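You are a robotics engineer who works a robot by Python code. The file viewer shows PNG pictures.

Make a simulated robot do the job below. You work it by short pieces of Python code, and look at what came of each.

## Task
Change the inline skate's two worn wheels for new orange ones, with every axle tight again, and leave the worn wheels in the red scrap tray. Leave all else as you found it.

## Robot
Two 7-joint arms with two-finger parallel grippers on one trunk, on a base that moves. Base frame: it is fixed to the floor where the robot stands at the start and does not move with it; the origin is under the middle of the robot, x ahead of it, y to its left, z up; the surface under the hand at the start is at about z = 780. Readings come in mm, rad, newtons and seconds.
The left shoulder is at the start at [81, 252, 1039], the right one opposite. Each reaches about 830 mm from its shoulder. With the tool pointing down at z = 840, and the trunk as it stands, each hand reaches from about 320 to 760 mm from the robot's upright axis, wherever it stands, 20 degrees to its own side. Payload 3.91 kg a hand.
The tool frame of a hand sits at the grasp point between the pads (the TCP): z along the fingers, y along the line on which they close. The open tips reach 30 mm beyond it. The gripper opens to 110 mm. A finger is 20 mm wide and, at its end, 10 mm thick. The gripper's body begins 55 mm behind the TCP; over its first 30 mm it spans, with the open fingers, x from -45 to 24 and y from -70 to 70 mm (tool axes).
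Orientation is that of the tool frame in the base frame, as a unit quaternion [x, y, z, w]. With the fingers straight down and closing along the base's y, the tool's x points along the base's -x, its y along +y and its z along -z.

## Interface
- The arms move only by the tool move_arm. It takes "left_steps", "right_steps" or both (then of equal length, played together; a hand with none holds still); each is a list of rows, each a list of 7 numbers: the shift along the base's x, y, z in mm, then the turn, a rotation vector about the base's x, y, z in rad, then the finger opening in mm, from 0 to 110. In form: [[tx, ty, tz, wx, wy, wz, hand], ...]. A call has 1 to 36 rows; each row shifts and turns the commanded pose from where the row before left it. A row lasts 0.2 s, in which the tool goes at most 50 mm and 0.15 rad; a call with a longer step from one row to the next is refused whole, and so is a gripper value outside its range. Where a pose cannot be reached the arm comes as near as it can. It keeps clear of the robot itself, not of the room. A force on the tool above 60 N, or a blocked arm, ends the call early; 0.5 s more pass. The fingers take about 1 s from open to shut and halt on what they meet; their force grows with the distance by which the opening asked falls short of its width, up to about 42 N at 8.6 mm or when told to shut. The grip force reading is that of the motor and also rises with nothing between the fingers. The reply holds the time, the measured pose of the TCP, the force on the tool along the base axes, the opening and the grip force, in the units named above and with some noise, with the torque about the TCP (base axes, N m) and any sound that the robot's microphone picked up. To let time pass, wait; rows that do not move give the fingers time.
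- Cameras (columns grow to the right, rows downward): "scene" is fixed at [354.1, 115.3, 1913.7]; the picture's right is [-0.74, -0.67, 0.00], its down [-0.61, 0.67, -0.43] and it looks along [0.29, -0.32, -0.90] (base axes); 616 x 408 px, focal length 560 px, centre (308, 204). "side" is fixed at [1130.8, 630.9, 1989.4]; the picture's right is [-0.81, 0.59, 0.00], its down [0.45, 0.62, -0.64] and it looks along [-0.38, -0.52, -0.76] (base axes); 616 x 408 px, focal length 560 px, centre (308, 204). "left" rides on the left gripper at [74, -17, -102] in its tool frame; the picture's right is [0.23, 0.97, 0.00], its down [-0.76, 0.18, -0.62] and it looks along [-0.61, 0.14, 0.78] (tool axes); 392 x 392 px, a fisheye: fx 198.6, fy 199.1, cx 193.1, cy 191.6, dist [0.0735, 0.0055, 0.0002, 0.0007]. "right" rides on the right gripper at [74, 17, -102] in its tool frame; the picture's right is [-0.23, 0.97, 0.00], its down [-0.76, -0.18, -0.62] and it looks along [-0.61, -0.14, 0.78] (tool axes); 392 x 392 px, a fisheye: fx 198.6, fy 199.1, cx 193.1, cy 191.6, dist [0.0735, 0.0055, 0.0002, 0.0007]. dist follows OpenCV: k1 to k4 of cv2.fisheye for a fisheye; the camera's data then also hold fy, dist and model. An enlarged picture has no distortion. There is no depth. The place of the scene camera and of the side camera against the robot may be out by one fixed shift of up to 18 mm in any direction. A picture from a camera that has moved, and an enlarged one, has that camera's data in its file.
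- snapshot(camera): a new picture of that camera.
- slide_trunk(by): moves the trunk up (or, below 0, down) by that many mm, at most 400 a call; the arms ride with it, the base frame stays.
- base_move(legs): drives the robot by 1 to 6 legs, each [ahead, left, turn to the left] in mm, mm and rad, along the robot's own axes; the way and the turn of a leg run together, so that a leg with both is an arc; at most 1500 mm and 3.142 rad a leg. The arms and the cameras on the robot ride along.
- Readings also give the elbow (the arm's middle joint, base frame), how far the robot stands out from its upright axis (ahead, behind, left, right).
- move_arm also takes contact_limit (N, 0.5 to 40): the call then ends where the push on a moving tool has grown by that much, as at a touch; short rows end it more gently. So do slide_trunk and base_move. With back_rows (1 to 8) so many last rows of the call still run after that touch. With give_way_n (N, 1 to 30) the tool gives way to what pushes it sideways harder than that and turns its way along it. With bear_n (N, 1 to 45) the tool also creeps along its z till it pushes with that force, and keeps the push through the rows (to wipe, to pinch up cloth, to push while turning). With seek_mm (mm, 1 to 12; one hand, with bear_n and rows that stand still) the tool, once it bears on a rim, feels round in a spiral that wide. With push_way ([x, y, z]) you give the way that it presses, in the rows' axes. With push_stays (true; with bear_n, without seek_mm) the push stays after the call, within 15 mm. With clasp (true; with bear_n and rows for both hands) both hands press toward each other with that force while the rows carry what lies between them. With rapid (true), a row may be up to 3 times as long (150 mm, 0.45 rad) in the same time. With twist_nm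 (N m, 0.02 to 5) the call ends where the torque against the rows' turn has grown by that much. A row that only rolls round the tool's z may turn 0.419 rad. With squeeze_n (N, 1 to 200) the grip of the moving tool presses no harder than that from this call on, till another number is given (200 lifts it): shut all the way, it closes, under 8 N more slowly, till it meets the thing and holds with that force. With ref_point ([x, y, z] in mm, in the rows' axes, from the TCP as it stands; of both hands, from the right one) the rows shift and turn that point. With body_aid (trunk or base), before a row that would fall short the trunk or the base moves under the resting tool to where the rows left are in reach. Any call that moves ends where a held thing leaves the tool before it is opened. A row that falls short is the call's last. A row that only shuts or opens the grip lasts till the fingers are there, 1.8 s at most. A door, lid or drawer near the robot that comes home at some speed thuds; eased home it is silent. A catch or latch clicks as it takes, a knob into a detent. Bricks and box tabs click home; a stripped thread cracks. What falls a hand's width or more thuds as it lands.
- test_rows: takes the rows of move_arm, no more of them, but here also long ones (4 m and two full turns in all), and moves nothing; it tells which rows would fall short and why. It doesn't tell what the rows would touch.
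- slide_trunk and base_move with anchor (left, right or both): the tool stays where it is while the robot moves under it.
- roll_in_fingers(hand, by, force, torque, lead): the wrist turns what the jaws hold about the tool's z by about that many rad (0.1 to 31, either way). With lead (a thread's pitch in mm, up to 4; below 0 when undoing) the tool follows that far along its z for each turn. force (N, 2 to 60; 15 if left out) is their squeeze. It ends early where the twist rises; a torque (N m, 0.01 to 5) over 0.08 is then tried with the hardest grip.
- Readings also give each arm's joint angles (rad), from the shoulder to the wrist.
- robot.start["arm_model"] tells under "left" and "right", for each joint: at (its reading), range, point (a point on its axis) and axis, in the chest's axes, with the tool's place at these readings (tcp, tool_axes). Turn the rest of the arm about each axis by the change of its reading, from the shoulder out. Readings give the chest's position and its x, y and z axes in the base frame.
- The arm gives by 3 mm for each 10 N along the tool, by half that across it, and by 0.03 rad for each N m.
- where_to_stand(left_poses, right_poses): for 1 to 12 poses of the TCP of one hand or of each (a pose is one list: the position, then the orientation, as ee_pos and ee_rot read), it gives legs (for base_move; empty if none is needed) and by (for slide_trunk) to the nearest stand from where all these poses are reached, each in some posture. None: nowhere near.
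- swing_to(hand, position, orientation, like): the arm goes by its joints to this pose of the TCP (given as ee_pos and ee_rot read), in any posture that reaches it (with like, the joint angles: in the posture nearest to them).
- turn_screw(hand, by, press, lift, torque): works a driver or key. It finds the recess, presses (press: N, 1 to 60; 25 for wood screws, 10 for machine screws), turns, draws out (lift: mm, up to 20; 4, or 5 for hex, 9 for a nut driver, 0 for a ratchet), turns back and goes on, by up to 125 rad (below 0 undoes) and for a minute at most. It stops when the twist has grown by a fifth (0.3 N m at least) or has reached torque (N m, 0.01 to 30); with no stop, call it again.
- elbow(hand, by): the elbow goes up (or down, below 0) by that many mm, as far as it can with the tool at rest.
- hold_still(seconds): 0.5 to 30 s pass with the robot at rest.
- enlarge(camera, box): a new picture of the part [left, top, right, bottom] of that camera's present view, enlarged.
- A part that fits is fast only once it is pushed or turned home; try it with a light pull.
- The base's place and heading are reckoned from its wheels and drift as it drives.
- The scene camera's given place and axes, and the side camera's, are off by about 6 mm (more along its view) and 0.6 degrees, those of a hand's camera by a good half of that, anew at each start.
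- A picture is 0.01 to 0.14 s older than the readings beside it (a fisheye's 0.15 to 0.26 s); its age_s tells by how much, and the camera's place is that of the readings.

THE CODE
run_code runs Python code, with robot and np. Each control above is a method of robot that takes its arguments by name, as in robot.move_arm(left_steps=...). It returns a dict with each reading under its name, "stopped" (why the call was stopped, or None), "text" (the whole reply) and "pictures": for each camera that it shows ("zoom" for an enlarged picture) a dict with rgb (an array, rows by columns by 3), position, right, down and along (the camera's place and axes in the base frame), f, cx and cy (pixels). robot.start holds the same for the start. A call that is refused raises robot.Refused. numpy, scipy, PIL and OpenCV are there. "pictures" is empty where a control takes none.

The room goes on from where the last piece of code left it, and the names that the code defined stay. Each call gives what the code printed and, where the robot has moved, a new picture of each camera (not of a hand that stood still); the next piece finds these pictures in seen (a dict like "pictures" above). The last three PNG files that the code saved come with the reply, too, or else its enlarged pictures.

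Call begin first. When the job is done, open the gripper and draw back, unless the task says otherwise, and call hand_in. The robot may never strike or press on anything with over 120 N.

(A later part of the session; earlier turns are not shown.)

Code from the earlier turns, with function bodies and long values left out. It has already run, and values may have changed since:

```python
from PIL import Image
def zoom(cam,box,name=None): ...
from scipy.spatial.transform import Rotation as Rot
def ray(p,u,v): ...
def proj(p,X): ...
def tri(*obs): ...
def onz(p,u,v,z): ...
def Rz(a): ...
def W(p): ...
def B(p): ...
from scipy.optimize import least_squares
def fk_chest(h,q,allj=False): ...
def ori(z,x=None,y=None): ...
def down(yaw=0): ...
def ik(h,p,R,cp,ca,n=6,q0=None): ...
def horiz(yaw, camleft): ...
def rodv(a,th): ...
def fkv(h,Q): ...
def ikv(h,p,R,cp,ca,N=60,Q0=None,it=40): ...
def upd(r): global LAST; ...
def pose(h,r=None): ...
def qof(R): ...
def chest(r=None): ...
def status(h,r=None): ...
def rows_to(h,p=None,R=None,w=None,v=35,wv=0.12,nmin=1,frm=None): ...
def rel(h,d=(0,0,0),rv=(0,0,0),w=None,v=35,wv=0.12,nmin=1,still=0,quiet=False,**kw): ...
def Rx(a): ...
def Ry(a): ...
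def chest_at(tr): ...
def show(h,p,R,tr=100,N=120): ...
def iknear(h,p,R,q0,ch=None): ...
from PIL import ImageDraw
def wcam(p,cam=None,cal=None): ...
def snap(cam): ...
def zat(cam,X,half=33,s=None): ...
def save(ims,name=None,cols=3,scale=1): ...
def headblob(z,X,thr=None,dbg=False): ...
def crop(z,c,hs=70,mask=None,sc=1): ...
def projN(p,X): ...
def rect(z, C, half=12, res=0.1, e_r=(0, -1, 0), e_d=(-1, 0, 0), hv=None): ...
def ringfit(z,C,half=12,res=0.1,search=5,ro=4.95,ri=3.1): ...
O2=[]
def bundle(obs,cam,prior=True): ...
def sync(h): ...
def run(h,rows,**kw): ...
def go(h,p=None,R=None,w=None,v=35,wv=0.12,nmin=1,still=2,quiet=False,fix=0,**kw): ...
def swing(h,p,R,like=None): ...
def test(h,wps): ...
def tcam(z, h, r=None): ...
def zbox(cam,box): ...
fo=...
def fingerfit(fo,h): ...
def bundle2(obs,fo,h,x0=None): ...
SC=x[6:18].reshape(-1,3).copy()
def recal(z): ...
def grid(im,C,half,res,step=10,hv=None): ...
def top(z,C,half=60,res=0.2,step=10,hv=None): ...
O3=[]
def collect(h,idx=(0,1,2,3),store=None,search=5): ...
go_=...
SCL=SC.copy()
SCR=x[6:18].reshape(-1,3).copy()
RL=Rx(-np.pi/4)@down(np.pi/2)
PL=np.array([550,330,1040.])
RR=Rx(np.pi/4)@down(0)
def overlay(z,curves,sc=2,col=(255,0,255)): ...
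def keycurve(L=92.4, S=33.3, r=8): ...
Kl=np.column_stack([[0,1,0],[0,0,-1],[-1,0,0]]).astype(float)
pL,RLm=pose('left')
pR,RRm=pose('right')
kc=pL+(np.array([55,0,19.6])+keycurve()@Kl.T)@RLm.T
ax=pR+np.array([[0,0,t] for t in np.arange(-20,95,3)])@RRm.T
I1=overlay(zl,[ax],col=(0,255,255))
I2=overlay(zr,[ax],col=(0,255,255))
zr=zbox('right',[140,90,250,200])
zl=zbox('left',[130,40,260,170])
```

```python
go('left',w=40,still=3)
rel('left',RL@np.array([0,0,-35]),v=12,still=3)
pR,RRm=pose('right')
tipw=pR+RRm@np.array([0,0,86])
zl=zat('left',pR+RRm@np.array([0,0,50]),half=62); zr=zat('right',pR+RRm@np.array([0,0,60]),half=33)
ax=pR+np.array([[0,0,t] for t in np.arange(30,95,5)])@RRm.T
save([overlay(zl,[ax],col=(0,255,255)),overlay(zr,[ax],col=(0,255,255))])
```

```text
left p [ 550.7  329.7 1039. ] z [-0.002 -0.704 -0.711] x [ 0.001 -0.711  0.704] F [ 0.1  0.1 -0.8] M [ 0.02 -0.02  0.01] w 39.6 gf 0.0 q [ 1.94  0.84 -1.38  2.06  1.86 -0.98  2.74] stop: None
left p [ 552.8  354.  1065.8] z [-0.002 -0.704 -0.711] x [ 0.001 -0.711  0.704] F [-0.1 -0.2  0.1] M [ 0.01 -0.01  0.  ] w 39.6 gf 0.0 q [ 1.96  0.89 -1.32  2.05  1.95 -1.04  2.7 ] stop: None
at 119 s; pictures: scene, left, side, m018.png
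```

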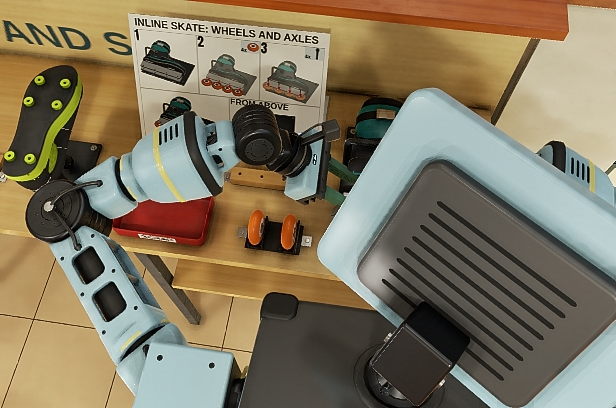

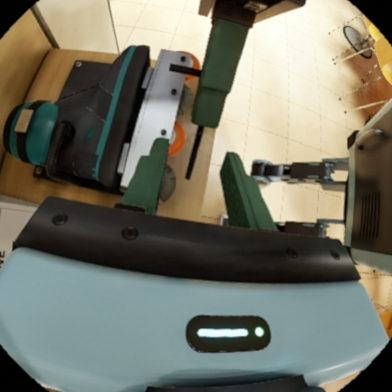

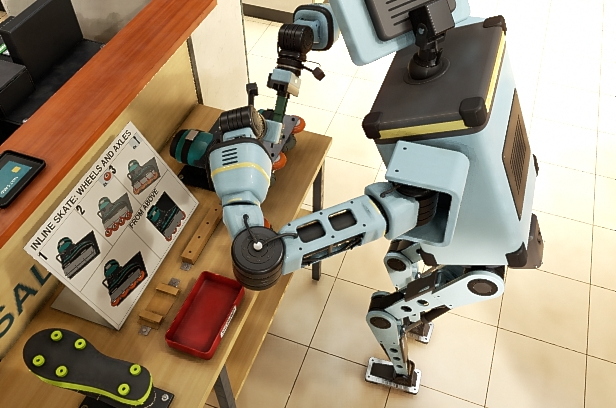

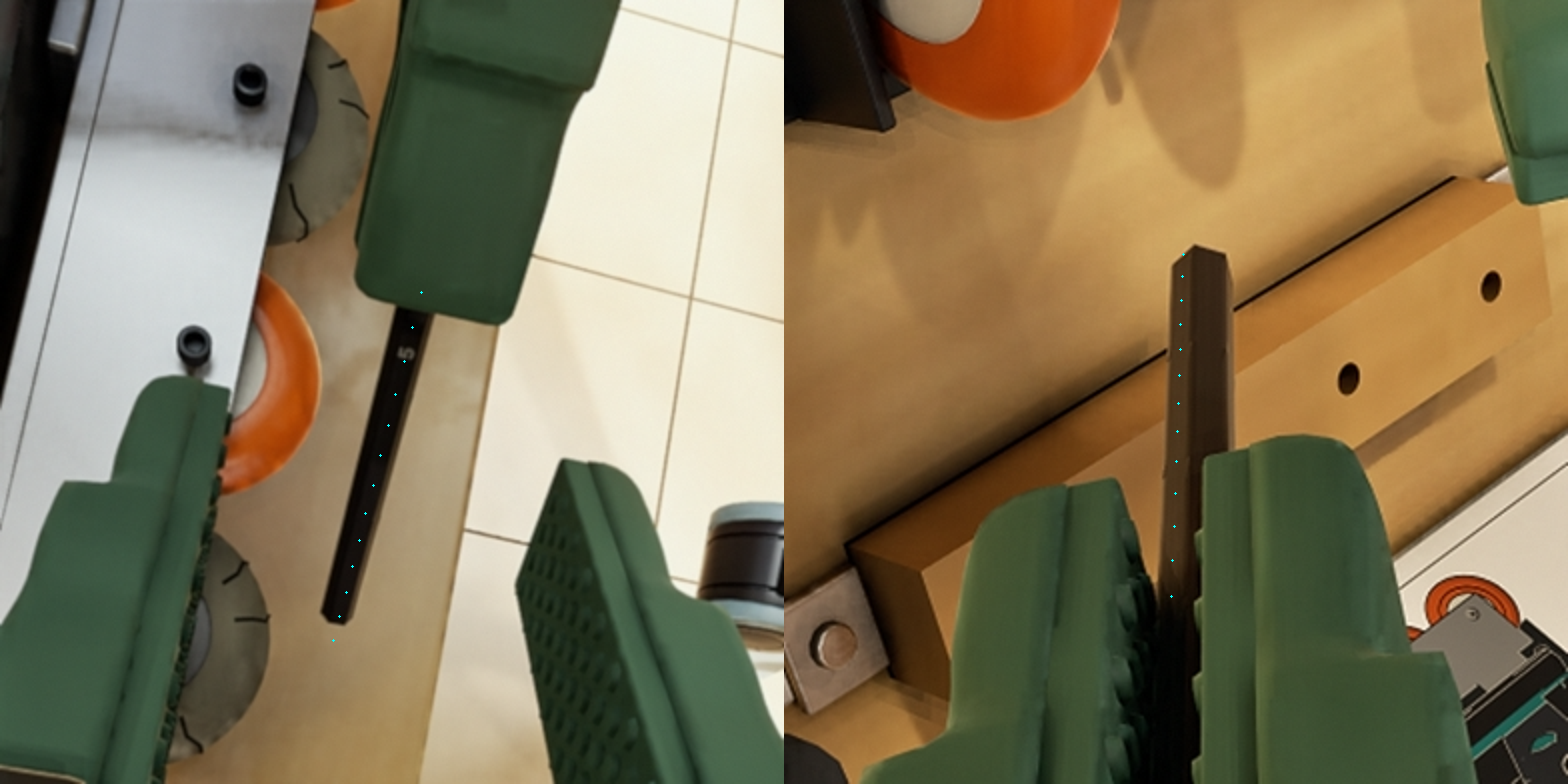

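```python
X,e=tri((zl,336/2,614/2),(zr,(1201-784)/2,273/2)); print(RRm.T@(X-pR),e)
q=tcam(zr,'right'); o,d=ray(q,(1201-784)/2,273/2)
for zz in (82,84,86,88): print(o+d*(zz-o[2])/d[2])
ZTIP=zr
go('left',[560,520,1060],down(0))
go('right',[590,250,1030],down(0))
go('right',[590.5,331,985],down(0),still=3,fix=1)
s=snap('right'); z=zat('right',SCR[0]+[0,0,10],half=25,s=s)
pR,RRm=pose('right'); ax=pR+np.array([[0,0,t] for t in np.arange(30,110,5)])@RRm.T
save([overlay(z,[ax],col=(0,255,255))])
```

```text
[-0.307  1.507 83.993] [0.694 0.694]
[ 1.195  2.004 82.   ]
[ 0.385  1.791 84.   ]
[-0.425  1.579 86.   ]
[-1.235  1.366 88.   ]
left p [ 558.9  520.7 1058.7] z [-0.007  0.001 -1.   ] x [-1.     0.     0.007] F [-0.1 -0.5 -0.4] M [-0.   -0.02  0.02] w 39.6 gf 0.1 q [ 2.07  0.95 -1.32  2.    1.72 -1.83  1.09] stop: None
right p [ 589.9  249.1 1030. ] z [-0.001 -0.003 -1.   ] x [-1.    -0.007  0.001] F [ 0.3 -0.4 -0.4] M [-0.01 -0.02  0.  ] w 4.4 gf 42.4 q [ 2.21  0.23 -1.6   1.58  1.75 -1.59  1.31] stop: None
right p [591.1 330.9 985.2] z [ 0.001 -0.002 -1.   ] x [-1.    -0.009 -0.001] F [-0.5 -0.   0.1] M [ 0.01  0.04 -0.03] w 4.4 gf 41.9 q [ 2.15 -0.   -1.66  1.37  1.72 -1.51  1.34] stop: None
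at 126 s; pictures: scene, right, left, side, m019.png
```

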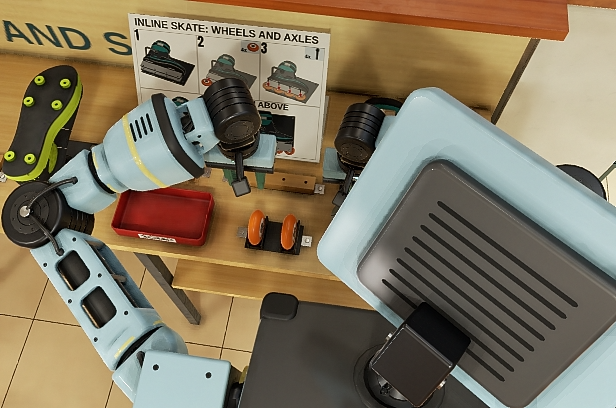

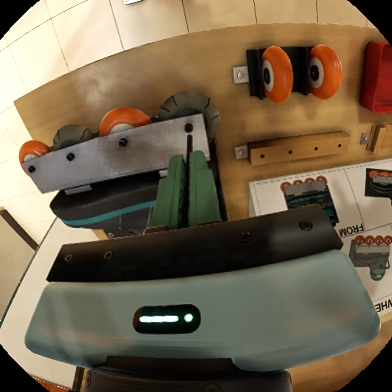

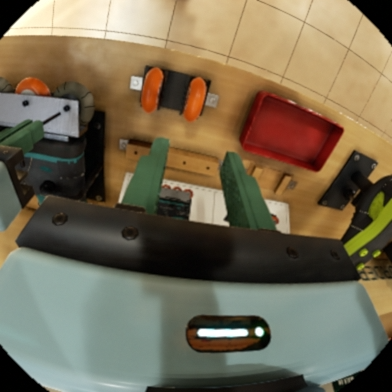

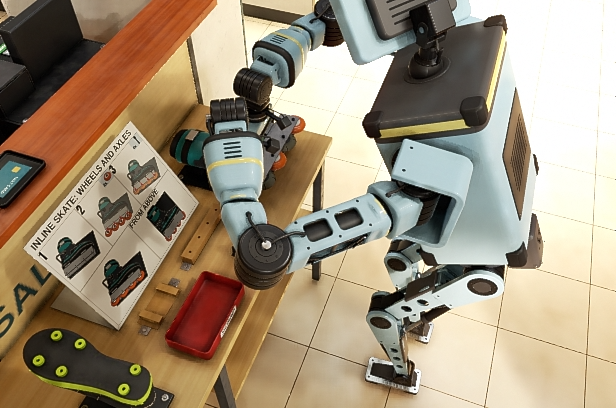

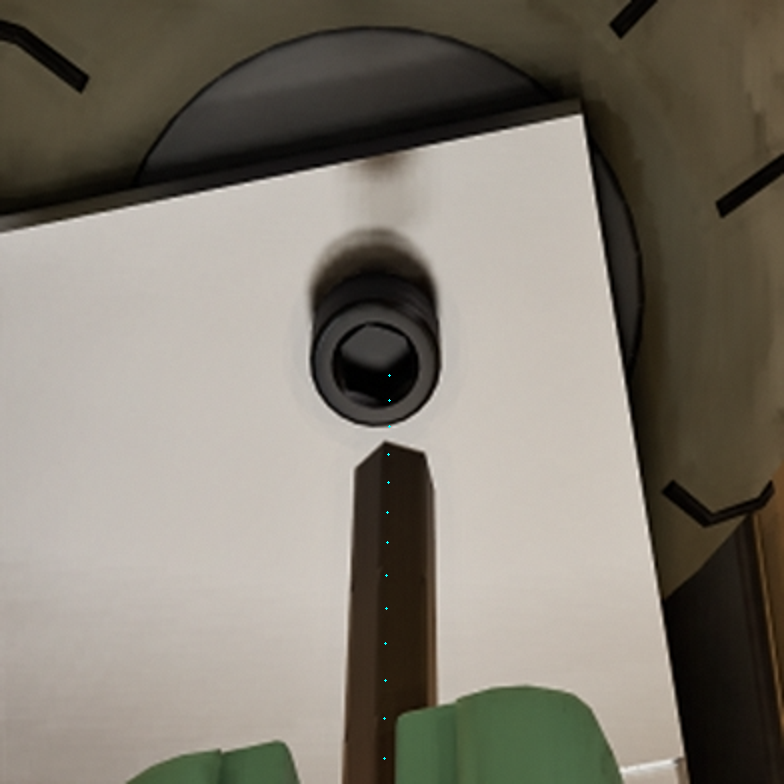

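```python
TC={}
for h,obs in (('left',O2),('right',O3)):
    ps=[];Rs=[]
    for i,zz,uv in obs:
        q=tcam(recal(zz),h); ps.append(q['position']); Rs.append(np.column_stack([q['right'],q['down'],q['along']]))
    TC[h]=(np.median(ps,0),Rot.from_matrix(np.array(Rs)).mean().as_matrix()); print(h,TC[h][0],np.std(ps,0))
def tc(z):
    h=z['cam']; q=dict(z); o,R=TC[h]; q.update(position=o,right=R[:,0],down=R[:,1],along=R[:,2]); return q
def toolof(z):
    o,R=TC[z['cam']]; Rc=np.column_stack([z['right'],z['down'],z['along']]); Rt=Rc@R.T
    return z['position']-Rt@o,Rt
for zz,u,v in ((ZTIP,(1196-784)/2,245/2),(z,387/2,441/2)):
    print(onz(tc(zz),u,v,84), toolof(zz)[0], pose('right',zz['state'])[0])
def hexagon(c,r=2.887,a0=0,n=6,sub=6):
    P=np.array([[c[0]+r*np.cos(a0+k*np.pi/3),c[1]+r*np.sin(a0+k*np.pi/3),c[2]] for k in range(7)])
    return np.concatenate([np.linspace(P[k],P[k+1],sub,endpoint=False) for k in range(6)])
save([overlay(tc(ZTIP),[hexagon([0,0.6,84]),hexagon([0,0.4,50])],col=(0,255,255)),overlay(tc(z),[hexagon([0,0.6,84]),hexagon([0,0.4,50])],col=(0,255,255))])
```

```text
left [ 68.655 -18.617 -96.529] [0.95  1.088 0.879]
right [  75.628   20.609 -102.349] [0.834 0.658 0.592]
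[ 2.788  1.128 84.   ] [ 549.306  279.501 1060.933] [ 550.197  279.987 1058.9  ]
[ 2.84   1.153 84.   ] [589.949 330.496 987.317] [591.13  330.895 985.2  ]
at 126 s; pictures: m020.png
```

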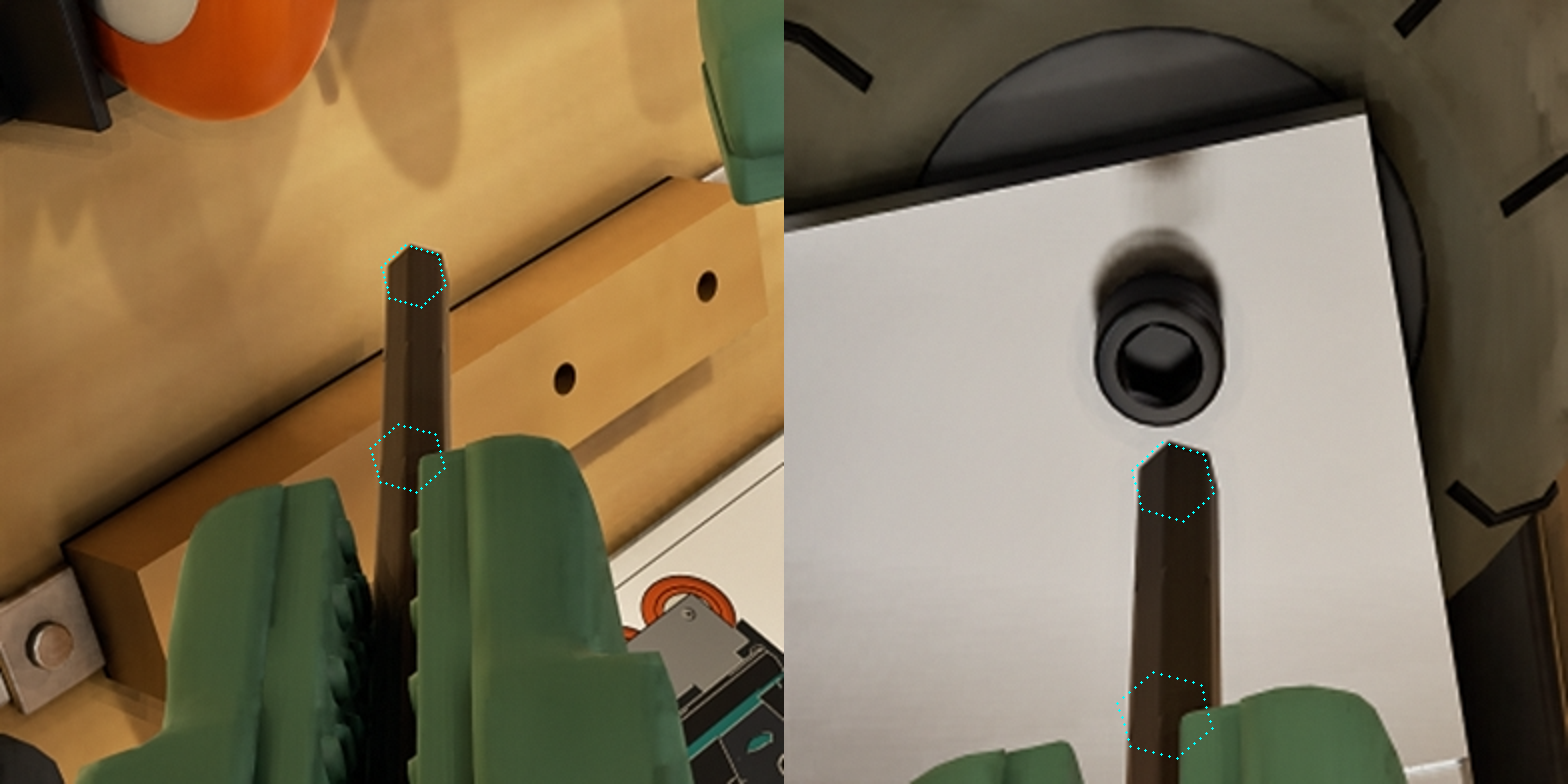

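```python
for h,obs in (('left',O2),('right',O3)):
    lastp=None
    for i,zz,uv in obs:
        p,R=pose(h,zz['state'])
        if lastp is not None and np.linalg.norm(p-lastp)<0.01: continue
        lastp=p
        pt,Rt=toolof(recal(zz)); print(h,p.round(0),(pt-p).round(2),(Rot.from_matrix(Rt@R.T).as_rotvec()*1000).round(1),zz['state']['t'],zz['state']['chest position'])
def bundle3(obs,h):
    def f(x):
        e=[]; o0=TC[h][0]+x[:3]; R0=TC[h][1]@Rot.from_rotvec(x[3:6]).as_matrix()
        for i,z,uv in obs:
            p,R=pose(h,z['state']); Rc=R@R0; q=dict(z); q.update(position=p+R@o0,right=Rc[:,0],down=Rc[:,1],along=Rc[:,2])
            o,d=ray(q,*uv); v=x[6+3*i:9+3*i]-o; v=v-d*(v@d); e+=list(v)
        return np.r_[e,x[:3]/3*0.3,x[3:6]/0.006*0.3]
    s=least_squares(f,np.r_[np.zeros(6),SC.ravel()],x_scale='jac')
    print(s.x[:6].round(4)); print(s.x[6:].reshape(-1,3)); print('res',np.linalg.norm(s.fun[:-6].reshape(-1,3),axis=1).round(2))
bundle3(O2,'left'); bundle3(O3,'right'); _=bundle(O3,'right')
```

```text
left [597. 301. 960.] [ 0.06 -0.39  1.27] [-1.5 -1.7 -1. ] 26.4 [306.7, 25.8, 1154.1]
left [586. 336. 966.] [-0.6   1.18 -1.26] [0.4 1.7 0.2] 28.7 [306.1, 26.6, 1158.2]
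left [584. 301. 965.] [ 0.87 -2.81 -0.99] [-1.7 -2.   1.6] 32.4 [306.8, 26.6, 1156.3]
left [571. 291. 977.] [-0.9  -2.27 -1.05] [ 0.5  1.1 -0.4] 34.3 [307.9, 25.8, 1153.5]
left [589. 197. 966.] [-0.06  1.77 -0.67] [ 0.8  1.2 -1.2] 37.8 [307.9, 25.8, 1153.6]
left [576. 249. 973.] [-0.57  0.92  1.13] [ 0.5  1.3 -1.3] 39.3 [306.2, 27.3, 1155.4]
left [592. 332. 975.] [-0.95 -0.44  1.01] [-1.6  1.3 -0.8] 41.3 [306.5, 26.4, 1153.2]
left [ 589.  291. 1040.] [-0.44 -1.97  0.23] [ 1.4 -3.   2.4] 44.6 [306.2, 25.3, 1158.2]
left [ 587.  199. 1041.] [ 0.32 -0.1  -0.91] [-0.1  0.8 -1.3] 46.1 [306.7, 27.0, 1155.2]
left [542. 252. 944.] [ 1.4  -0.24  0.28] [ 0.3 -0.3 -1.3] 47.8 [306.5, 27.1, 1153.4]
left [590. 247. 936.] [0.3  0.03 0.34] [ 1.4 -1.5  1.3] 49.1 [306.5, 27.0, 1153.4]
left [592. 331. 933.] [-1.17  0.87  1.15] [-1.5  1.2  2.1] 50.6 [306.7, 26.5, 1157.6]
left [589. 330. 936.] [-0.47  0.13 -0.1 ] [-1.1 -0.6 -2.3] 52.7 [306.7, 26.4, 1157.4]
left [591. 330. 936.] [-0.77  0.04 -0.25] [-1.9  0.8  2.4] 56.0 [306.7, 26.4, 1157.5]
right [ 578.  150. 1050.] [ 0.63 -1.13 -0.66] [ 0.4  1.2 -0.7] 74.6 [306.4, 26.1, 1153.9]
right [583. 208. 949.] [1.46 0.31 0.72] [-0.1  0.3 -0. ] 76.2 [306.1, 25.9, 1158.5]
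right [590. 169. 945.] [-0.32 -1.44 -0.13] [ 0.9  0.5 -1.9] 78.5 [307.0, 26.1, 1155.3]
right [590. 169. 945.] [-0.16  0.32  0.14] [-0.3 -3.   2.8] 82.2 [307.3, 27.4, 1158.7]
right [574. 200. 975.] [-0.08  0.42  0.32] [-0.4 -0.7 -1.9] 84.7 [306.1, 26.9, 1156.7]
right [591. 148. 976.] [-0.09  0.65 -0.53] [-0.6 -1.7  0.6] 86.6 [306.1, 26.9, 1156.7]
right [590. 289. 945.] [-0.24 -0.73  0.57] [-0.4  2.6  1.3] 88.5 [306.1, 27.0, 1157.1]
[ 0.348  3.216 -0.39  -0.004 -0.009 -0.002]
[[590.864 331.237 877.746]
 [588.18  250.816 878.333]
 [586.116 169.753 877.554]
 [583.804  88.87  877.771]]
res [0.73 0.58 0.64 0.64 0.52 1.24 1.1  0.74 1.25 0.48 0.45 0.32 0.26 0.75 0.63 0.62 0.55 0.29 0.83 0.75 0.62 0.31 0.13 0.37 0.64 0.44 0.71 0.54 0.53 1.39 0.48
 0.13 0.42 0.33 0.42 0.37 0.48 0.5  0.11]
[ 0.41   1.596  1.327 -0.006 -0.01  -0.005]
[[591.387 330.441 875.531]
 [588.857 250.313 876.715]
 [585.98  170.346 878.152]
 [583.1    90.836 879.42 ]]
res [0.44 0.63 0.57 0.32 1.75 1.8  1.91 1.42 0.39 0.36 0.56 0.37 0.52 0.95 0.73 0.65 0.63 0.54 0.55 0.62 0.93 0.73 0.59 0.91]
cal [ 2.173 -1.625 -1.854 -0.003  0.003  0.002] sd [0.383 0.464 0.42  0.002 0.002 0.002 0.391 0.38  0.576]
[[591.971 329.354 877.914]
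 [589.575 249.485 878.362]
 [587.027 169.84  879.226]
 [584.703  90.576 879.656]]
res [0.19 0.22 0.23 0.13 0.42 0.22 0.38 0.47 0.59 0.56 0.4  0.85 0.29 0.97 1.24 1.06 0.58 0.51 0.3  0.23 0.29 0.2  0.38 0.8 ]
at 126 s; pictures: none, as the robot has not moved
```

```python
def fingerfit2(fo,h):
    def f(x):
        e=[]
        for z,u,v,y,sx in fo:
            q=tc(z); o,d=ray(q,u,v); X=np.array([x[0]+sx*x[1],x[2]+y+np.sign(y)*x[3],x[4]]); X=Rot.from_rotvec([x[5],0,x[6]]).apply(X); w=X-o; e+=list(w-d*(w@d))
        return np.r_[e,x[5]*50,x[6]*50]
    s=least_squares(f,[0,10,0,0,30,0,0]); print('xc,halfw,yc,gap,ztip,rx,rz',s.x.round(3),np.linalg.norm(s.fun[:-2].reshape(-1,3),axis=1).round(2)); return s.x
for h,ff in (('left',fo),('right',go_)):
    a=fingerfit2(ff,h); TC[h]=(TC[h][0]-np.array([a[0],a[2],a[4]-30]),TC[h][1]); fingerfit2(ff,h); print(TC[h][0])
for zz,u,v in ((ZTIP,(1196-784)/2,245/2),(z,387/2,441/2)):
    for t in (82,84,86): print(onz(tc(zz),u,v,t)-[2.887,0,0])
```

```text
xc,halfw,yc,gap,ztip,rx,rz [ 1.65   9.768 -0.866  0.957 30.577  0.001 -0.002] [0.12 0.34 0.26 0.14 0.14 0.29 0.54 0.12 0.03]
xc,halfw,yc,gap,ztip,rx,rz [-0.001  9.768 -0.003  0.957 29.999  0.001 -0.002] [0.12 0.34 0.26 0.14 0.14 0.29 0.54 0.12 0.03]
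[ 67.005 -17.75  -97.105]
xc,halfw,yc,gap,ztip,rx,rz [-0.484  9.859  0.695  0.801 30.992  0.     0.001] [0.16 0.14 0.12 0.2  0.08 0.16 0.05 0.16 0.19]
xc,halfw,yc,gap,ztip,rx,rz [-0.001  9.859 -0.001  0.801 30.     0.     0.001] [0.16 0.14 0.12 0.2  0.08 0.16 0.05 0.16 0.19]
[  76.112   19.914 -103.341]
[ 0.779  0.538 82.   ]
[-0.003  0.329 84.   ]
[-0.785  0.12  86.   ]
[ 0.831  0.563 82.   ]
[ 0.049  0.354 84.   ]
[-0.732  0.146 86.   ]
at 126 s; pictures: none, as the robot has not moved
```

```python
def wc(z):
    h=z['cam']; p,R=pose(h,z['state']); pt,Rt=toolof(z)
    Rm=Rot.from_matrix(np.array([R,Rt])).mean().as_matrix(); pm=p+0.0*(pt-p)
    o,Rc=TC[h]; Rc=Rm@Rc; q=dict(z); q.update(position=pm+Rm@o,right=Rc[:,0],down=Rc[:,1],along=Rc[:,2],tp=pm,tR=Rm); return q
def look(h,X,half=28):
    p,R=pose(h); s0=dict(robot.start['pictures'][h]); s0['cam']=h; s0=tc(s0)
    u,v=proj(s0,R.T@(np.array(X,float)-p)); u=np.clip(u,half,392-half); v=np.clip(v,half,392-half)
    return wc(zbox(h,[int(round(u-half)),int(round(v-half)),int(round(u+half)),int(round(v+half))]))
SC=(SCL+SCR)/2; SC[:,2]=878.3
TIP=np.array([0,0.35,84.])
def aim(i,ztop=878.3,search=4):
    z=look('right',SC[i]+[0,0,5],half=25); C=np.r_[SC[i][:2],ztop]
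    X,uv,im,sc=ringfit(z,C,half=10,search=search)
    tip=z['tp']+z['tR']@TIP; print('head',X.round(2),'score %.2f'%sc,'tip',tip.round(2),'err',(X-tip).round(2))
    return X,tip,im,z
X,tip,im,z=aim(0)
rel('right',np.r_[(X-tip)[:2],-8],v=8,still=3)
X,tip,im2,z=aim(0)
save([im,im2,z],scale=1.5)
```

```text
head [590.92 329.51 878.3 ] score 0.94 tip [591.16 331.18 901.2 ] err [ -0.24  -1.68 -22.9 ]
right p [591.2 330.  977.2] z [ 0.  0. -1.] x [-1.    -0.004  0.   ] F [ 0.5  0.4 -0.3] M [ 0.03 -0.02 -0.02] w 4.4 gf 42.0 q [ 2.14  0.   -1.66  1.38  1.7  -1.5   1.34] stop: None
head [592.07 330.13 878.3 ] score 0.66 tip [591.25 330.38 893.2 ] err [  0.81  -0.24 -14.9 ]
at 127 s; pictures: scene, right, side, m021.png
```

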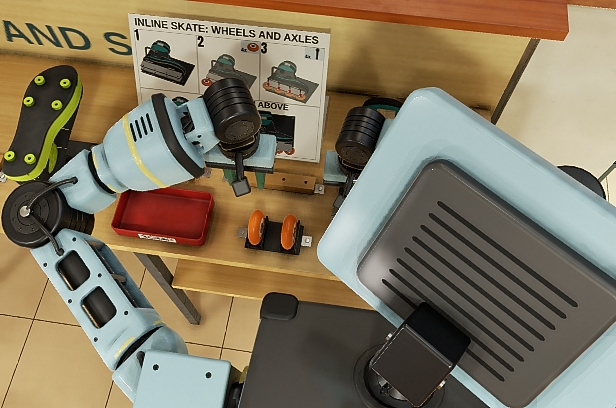

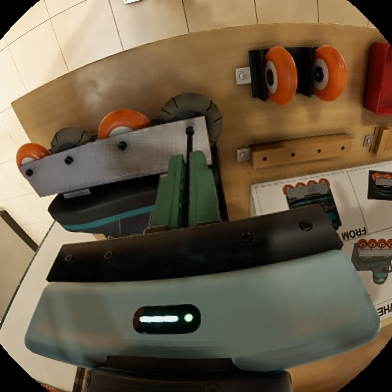

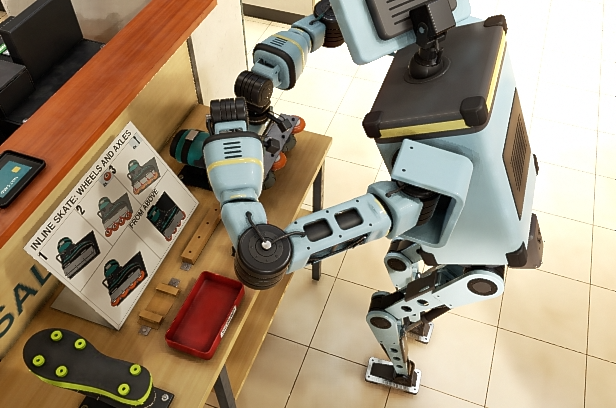

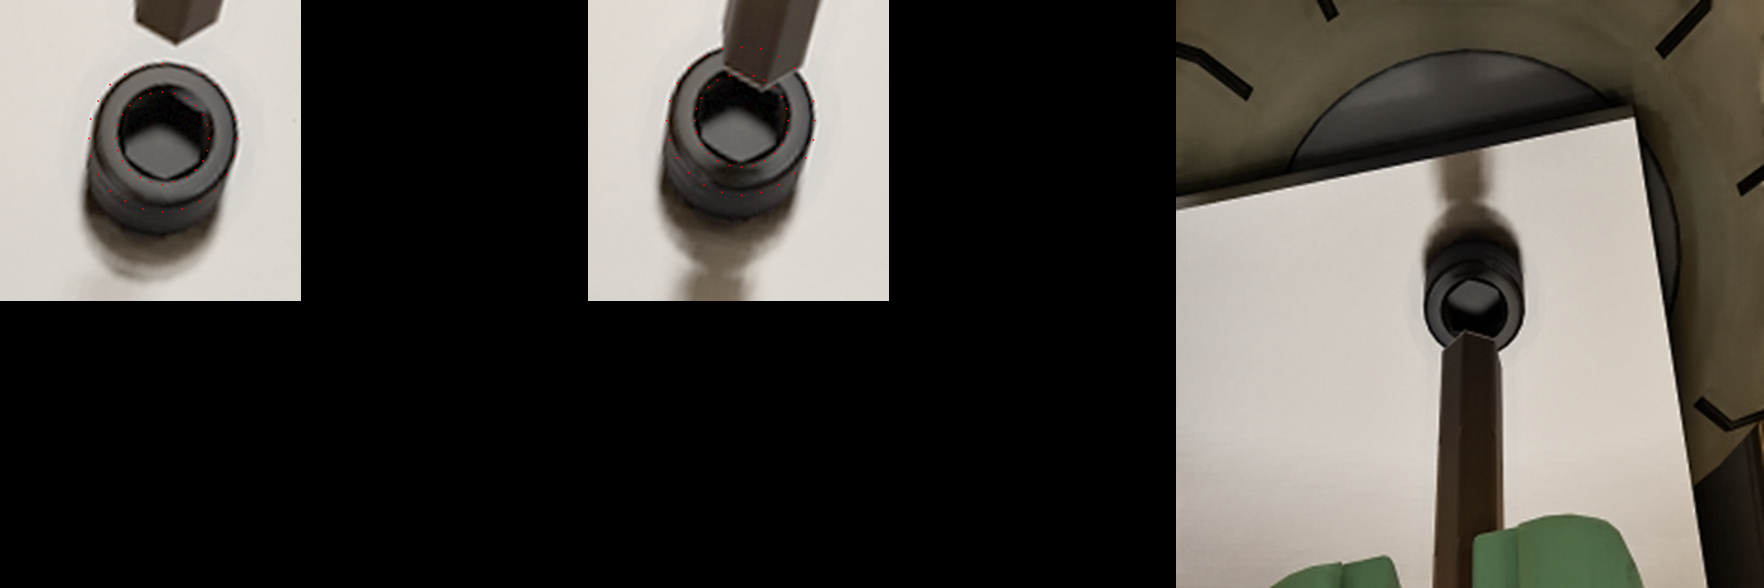

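```python
rel('right',[0.6,-0.2,-10],v=5,still=3)
z1=look('right',SC[0],half=22)
r=rel('right',[0,0,-11],v=1.0,still=0,contact_limit=6)
upd(robot.hold_still(seconds=0.6)); status('right')
z2=look('right',SC[0],half=22); print('tip',z2['tp']+z2['tR']@TIP)
save([z1,z2],scale=1.5)
```

```text
right p [589.8 329.8 967.4] z [-0.001  0.002 -1.   ] x [-1.    -0.007  0.001] F [ 0.1 -0.2  0. ] M [-0.   -0.02  0.03] w 4.4 gf 42.3 q [ 2.12  0.   -1.67  1.39  1.69 -1.49  1.34] stop: None
STOPPED stopped in row 9 (right hand): the force on the tool changed by as much as was asked; the commanded pose now lies on the row's line, as far along as the tool got
right p [589.6 330.6 962.6] z [ 0.  0. -1.] x [-1.    -0.004  0.   ] F [-0.1  0.9  0. ] M [0.01 0.02 0.04] w 4.4 gf 42.0 q [ 2.11  0.   -1.67  1.39  1.68 -1.48  1.35] stop: stopped in row 9 (right hand): the force on the tool changed by as much as was asked; the commanded pose now lies on the row's line, as far along as the tool got
right p [589.7 330.7 962.6] z [-0.003  0.001 -1.   ] x [-1.    -0.007  0.003] F [-0.1  0.8  0.6] M [0.04 0.02 0.  ] w 4.4 gf 41.9 q [ 2.11  0.   -1.67  1.39  1.68 -1.48  1.35] stop: None
tip [589.444 331.102 878.601]
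at 132 s; pictures: scene, right, side, m022.png
```

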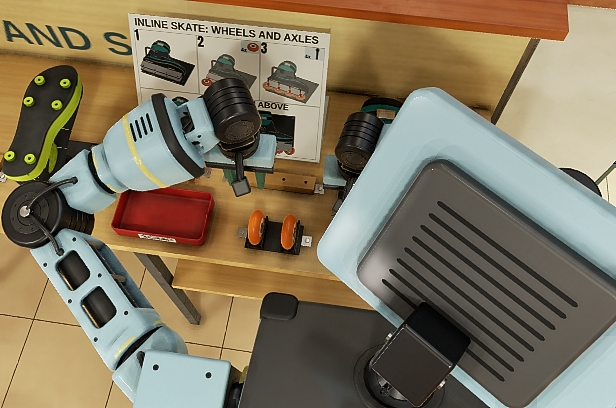

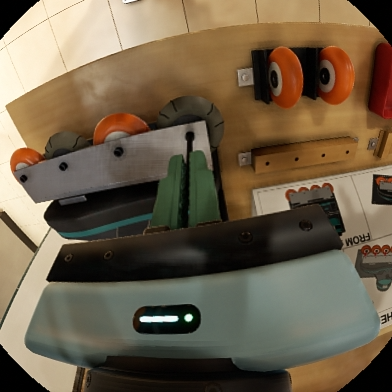

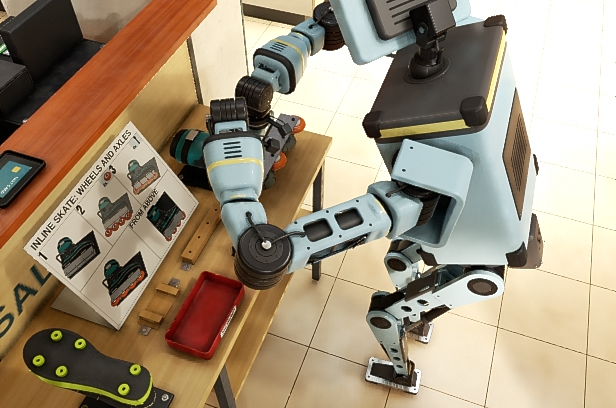

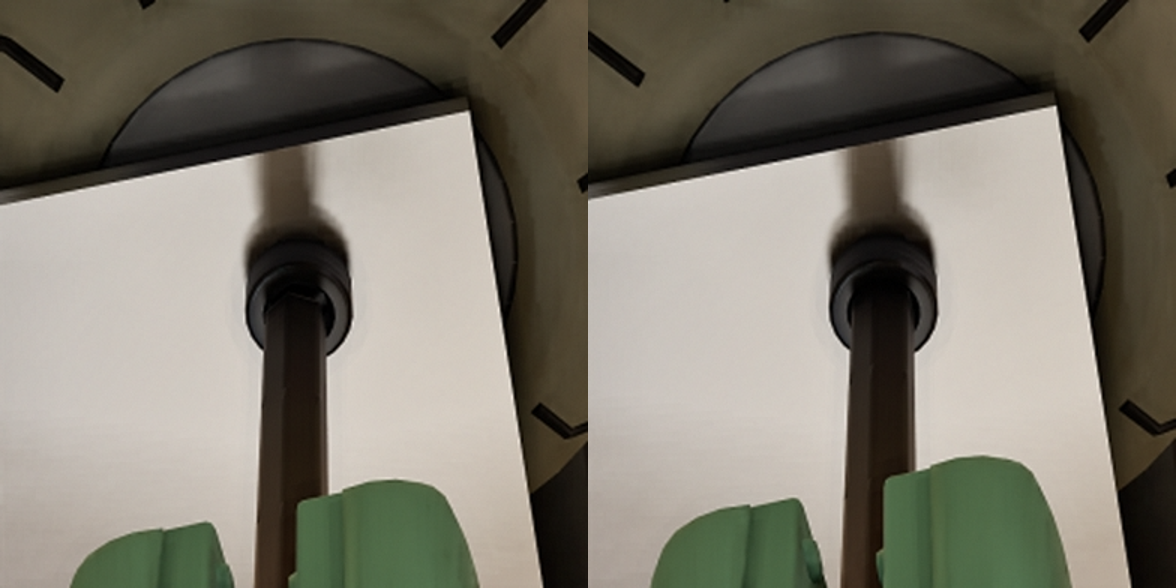

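```python
def tipz(): p,R=pose('right'); return (p+R@TIP).round(2)
def yawof(h): R=pose(h)[1]; return np.arctan2(-R[1,0],-R[0,0])
rel('right',still=4,bear_n=8); print(tipz(),yawof('right'))
rel('right',rv=[0,0,0.12],wv=0.03,still=2,bear_n=8); print(tipz(),yawof('right'))
z2=look('right',SC[0],half=22); save([z2],scale=1.5)
```

```text
right p [589.4 330.4 962.5] z [ 0.002  0.005 -1.   ] x [-1.    -0.004 -0.002] F [0.  0.7 8.7] M [0.04 0.02 0.  ] w 4.4 gf 41.5 q [ 2.11  0.   -1.67  1.39  1.68 -1.48  1.35] stop: None
[589.57 331.16 878.5 ] 0.0042993474796247134
right p [589.7 330.5 962.5] z [ 0.     0.007 -1.   ] x [-0.994 -0.113 -0.001] F [-0.1 -0.8  8.4] M [-0.03  0.03 -0.07] w 4.4 gf 42.3 q [ 2.1   0.   -1.66  1.39  1.67 -1.49  1.24] stop: None
[589.67 331.5  878.5 ] 0.11347118435056862
at 134 s; pictures: scene, right, side, m023.png
```

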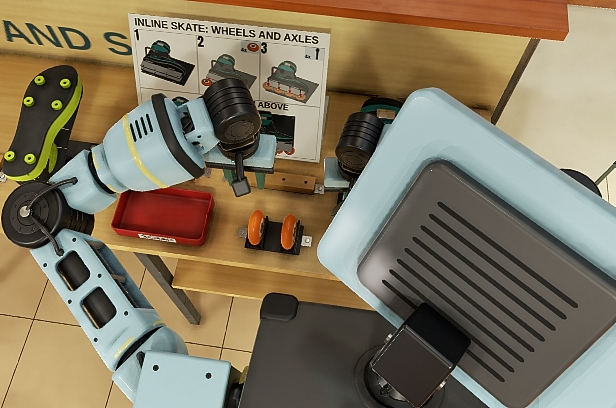

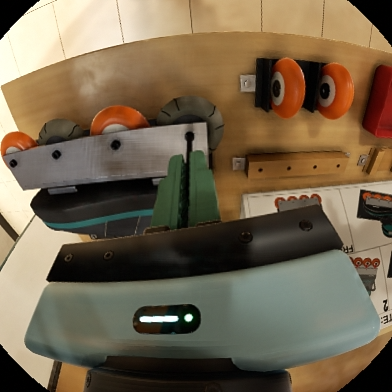

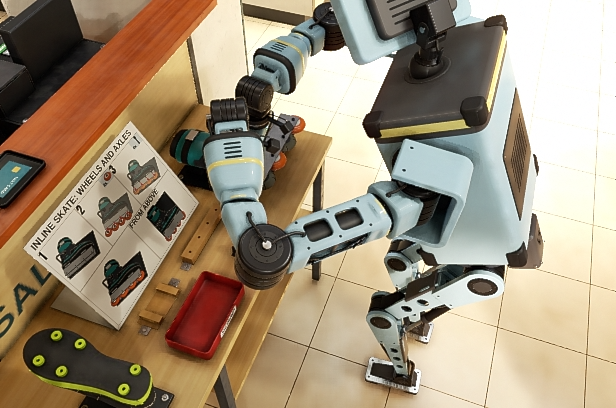

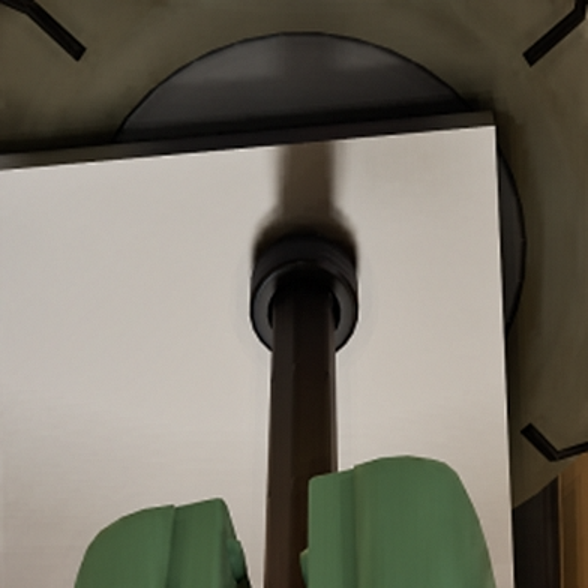

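```python
def turn_log(steps,d,bear=10,lim=3.0,h='right'):
    log=[]
    for k in range(steps):
        r=rel(h,rv=[0,0,d],wv=0.05,still=3,bear_n=bear,quiet=True)
        M=W(r[h+'_moment']); F=W(r[h+'_force']); log.append((yawof(h),M[2]))
        print('yaw %.3f'%yawof(h),'M',M.round(2),'F',F.round(1),'tip',tipz(),'w',r[h+'_width'],r[h+'_finger_force'])
        if abs(M[2])>lim or r['stopped']: break
    return log
lg=turn_log(5,0.06,lim=1.0)
z2=look('right',SC[0],half=30); save([z2],scale=1.5)
```

```text
yaw 0.171 M [ 0.11  0.06 -0.26] F [-1.   0.3 10.7] tip [590.12 331.64 878.4 ] w 4.5 42.0
yaw 0.225 M [ 0.27 -0.1  -0.44] F [-1.7  0.5  8.4] tip [591.3  330.22 878.  ] w 5.1 42.1
yaw 0.285 M [ 0.26 -0.08 -0.44] F [-1.   0.3 10.3] tip [591.25 330.74 878.01] w 5.3 42.3
yaw 0.342 M [ 0.35 -0.08 -0.44] F [-2.2  0.3 11.2] tip [591.15 330.95 878.01] w 5.8 42.0
yaw 0.402 M [ 0.34 -0.06 -0.4 ] F [-1.4  0.3  9.8] tip [590.83 331.2  878.02] w 6.4 41.4
at 140 s; pictures: scene, right, side, m024.png
```

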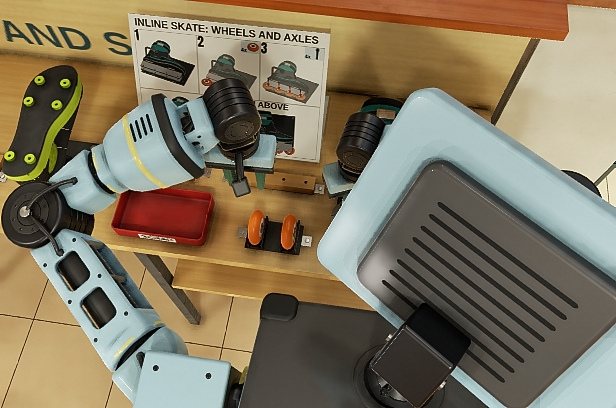

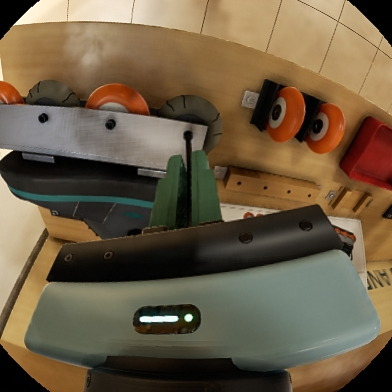

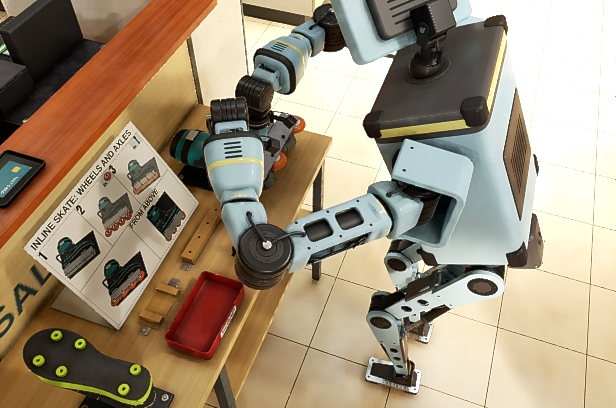

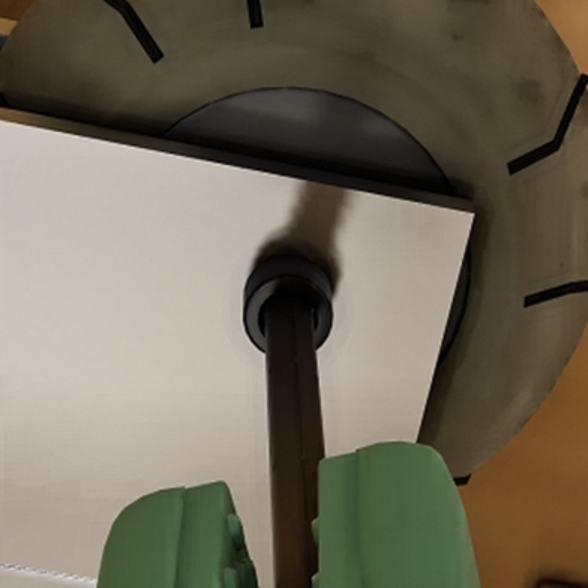

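```python
lg=turn_log(3,-0.11,bear=5,lim=1.0)
rel('right',[0,0,25],v=3,still=2,contact_limit=15)
z=look('right',SC[0]+[0,0,12],half=28); save([overlay(tc(z),[hexagon(TIP)],col=(0,255,255))])
beta=np.radians(25)
def lever(yaw): return Rz(yaw)@ori([np.cos(beta),0,-np.sin(beta)],x=[0,0,1])
STIP=np.array([-7.7,0,73.1])
cp,ca=chest()
for i in (0,2,3):
    for yw in (-40,-20,0,20,40,60,80):
        R=lever(np.radians(yw)); p=SC[i]-R@STIP
        mg,Q,el=ikv('right',p,R,cp,ca,N=50)
        k=[j for j in range(len(mg)) if Q[j,1]<1.57 and Q[j,5]<0 and Q[j,4]>0]
        print(i,yw,p.round(0),('%.2f'%mg[0],Q[0].round(2)) if len(mg) else None,('%.2f'%mg[k[0]],Q[k[0]].round(2),el[k[0]].round(0)) if k else None)
```

```text
yaw 0.304 M [ 0.26  0.16 -0.31] F [-2.6  0.3  3.8] tip [588.63 330.61 878.31] w 5.6 42.6
yaw 0.192 M [ 0.16  0.04 -0.25] F [-1.3  1.5  4.8] tip [588.92 329.7  878.3 ] w 4.8 42.3
yaw 0.092 M [ 0.15  0.06 -0.01] F [-0.1  1.4  4.1] tip [589.17 329.43 878.2 ] w 4.5 42.2
right p [588.5 330.  985.3] z [-0.     0.004 -1.   ] x [-0.996 -0.092 -0.   ] F [ 0.3  0.3 -0.4] M [ 0.04 -0.01 -0.03] w 4.5 gf 41.7 q [ 2.12  0.01 -1.61  1.38  1.67 -1.55  1.26] stop: None
0 -40 [542. 371. 916.] None None
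0 -20 [531. 352. 916.] ('0.05', array([ 0.74, -0.35, -1.12,  1.69, -1.04, -1.77, -2.08])) ('0.02', array([ 2.07, -0.38, -2.07,  1.69,  0.83, -1.95, -0.69]), array([ 464.,  160., 1149.]))
0 0 [527. 330. 916.] ('0.33', array([ 0.83, -0.07, -1.21,  2.  , -0.71, -1.68, -2.18])) ('0.16', array([ 2.05, -0.17, -2.08,  2.  ,  0.49, -1.85, -0.85]), array([ 487.,   93., 1143.]))
0 20 [531. 309. 916.] ('0.32', array([ 1.8 ,  0.2 , -1.93,  2.19,  0.04, -1.6 , -1.34])) ('0.32', array([ 1.8 ,  0.2 , -1.93,  2.19,  0.04, -1.6 , -1.34]), array([ 482.,  -28., 1068.]))
0 40 [542. 290. 916.] ('0.27', array([ 1.  ,  0.43, -1.11,  2.24,  0.06, -1.09, -2.44])) ('0.27', array([ 1.  ,  0.43, -1.11,  2.24,  0.06, -1.09, -2.44]), array([ 335., -100.,  889.]))
0 60 [559. 276. 916.] ('0.38', array([ 1.62,  0.68, -1.64,  2.13,  0.32, -0.52, -2.21])) ('0.38', array([ 1.62,  0.68, -1.64,  2.13,  0.32, -0.52, -2.21]), array([ 412., -173., 1039.]))
0 80 [579. 268. 916.] ('0.63', array([ 1.86,  0.66, -1.85,  1.89,  2.09, -0.18,  2.33])) ('0.63', array([ 1.86,  0.66, -1.85,  1.89,  2.09, -0.18,  2.33]), array([ 434., -169., 1098.]))
2 -40 [537. 211. 916.] ('0.15', array([ 2.29, -0.25, -2.26,  1.91,  1.21, -1.86, -0.3 ])) ('0.15', array([ 2.29, -0.25, -2.26,  1.91,  1.21, -1.86, -0.3 ]), array([ 475.,  114., 1214.]))
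2 -20 [526. 192. 916.] ('0.31', array([ 0.51, -0.05, -0.88,  2.2 , -1.  , -1.61, -2.35])) ('0.16', array([ 2.29, -0.12, -2.31,  2.2 ,  0.85, -1.85, -0.36]), array([ 484.,   71., 1217.]))
2 0 [522. 170. 916.] ('0.11', array([ 0.36,  0.07, -0.7 ,  2.41,  2.51,  1.32,  0.5 ])) None
2 20 [526. 149. 916.] ('0.03', array([-1.04,  2.52,  0.79,  2.49, -0.17, -1.41, -1.12])) ('0.03', array([ 0.16, -0.29, -0.2 ,  2.49,  0.08, -1.17,  2.71]), array([102., 119., 836.]))
2 40 [537. 130. 916.] ('0.11', array([ 0.34, -0.11,  0.03,  2.4 ,  0.62, -1.4 ,  2.53])) ('0.11', array([ 0.34, -0.11,  0.03,  2.4 ,  0.62, -1.4 ,  2.53]), array([156.,  53., 817.]))
2 60 [554. 116. 916.] ('0.32', array([ 0.52,  0.12,  0.07,  2.19,  1.06, -1.5 ,  2.41])) ('0.32', array([ 0.52,  0.12,  0.07,  2.19,  1.06, -1.5 ,  2.41]), array([213., -26., 822.]))
2 80 [574. 108. 916.] ('0.61', array([ 0.74,  0.49, -0.18,  1.91,  1.54, -1.38,  2.24])) ('0.61', array([ 0.74,  0.49, -0.18,  1.91,  1.54, -1.38,  2.24]), array([ 271., -137.,  874.]))
3 -40 [535. 131. 916.] ('0.25', array([ 0.49, -0.16, -0.72,  2.13, -1.2 , -1.67, -2.29])) ('0.18', array([ 2.33, -0.07, -2.36,  2.13,  1.11, -1.83, -0.22]), array([ 484.,   56., 1229.]))
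3 -20 [524. 112. 916.] ('0.14', array([ 0.38,  0.04, -0.67,  2.38,  2.27,  1.48,  0.68])) ('0.10', array([ 2.26,  0.14, -2.4 ,  2.38,  0.62, -1.91, -0.4 ]), array([ 489.,  -17., 1206.]))
3 0 [520.  91. 916.] None None
3 20 [524.  69. 916.] None None
3 40 [535.  50. 916.] ('0.14', array([ 0.36,  0.02,  0.27,  2.37,  0.89, -1.45,  2.48])) ('0.14', array([ 0.36,  0.02,  0.27,  2.37,  0.89, -1.45,  2.48]), array([161.,   3., 815.]))
3 60 [551.  36. 916.] ('0.39', array([ 0.48,  0.39,  0.17,  2.13,  1.34, -1.41,  2.37])) ('0.39', array([ 0.48,  0.39,  0.17,  2.13,  1.34, -1.41,  2.37]), array([ 197., -113.,  844.]))
3 80 [572.  29. 916.] ('0.69', array([ 0.8 ,  0.93, -0.4 ,  1.82,  1.97, -1.12,  2.01])) ('0.69', array([ 0.8 ,  0.93, -0.4 ,  1.82,  1.97, -1.12,  2.01]), array([ 253., -244.,  963.]))
at 147 s; pictures: scene, right, side, m025.png
```

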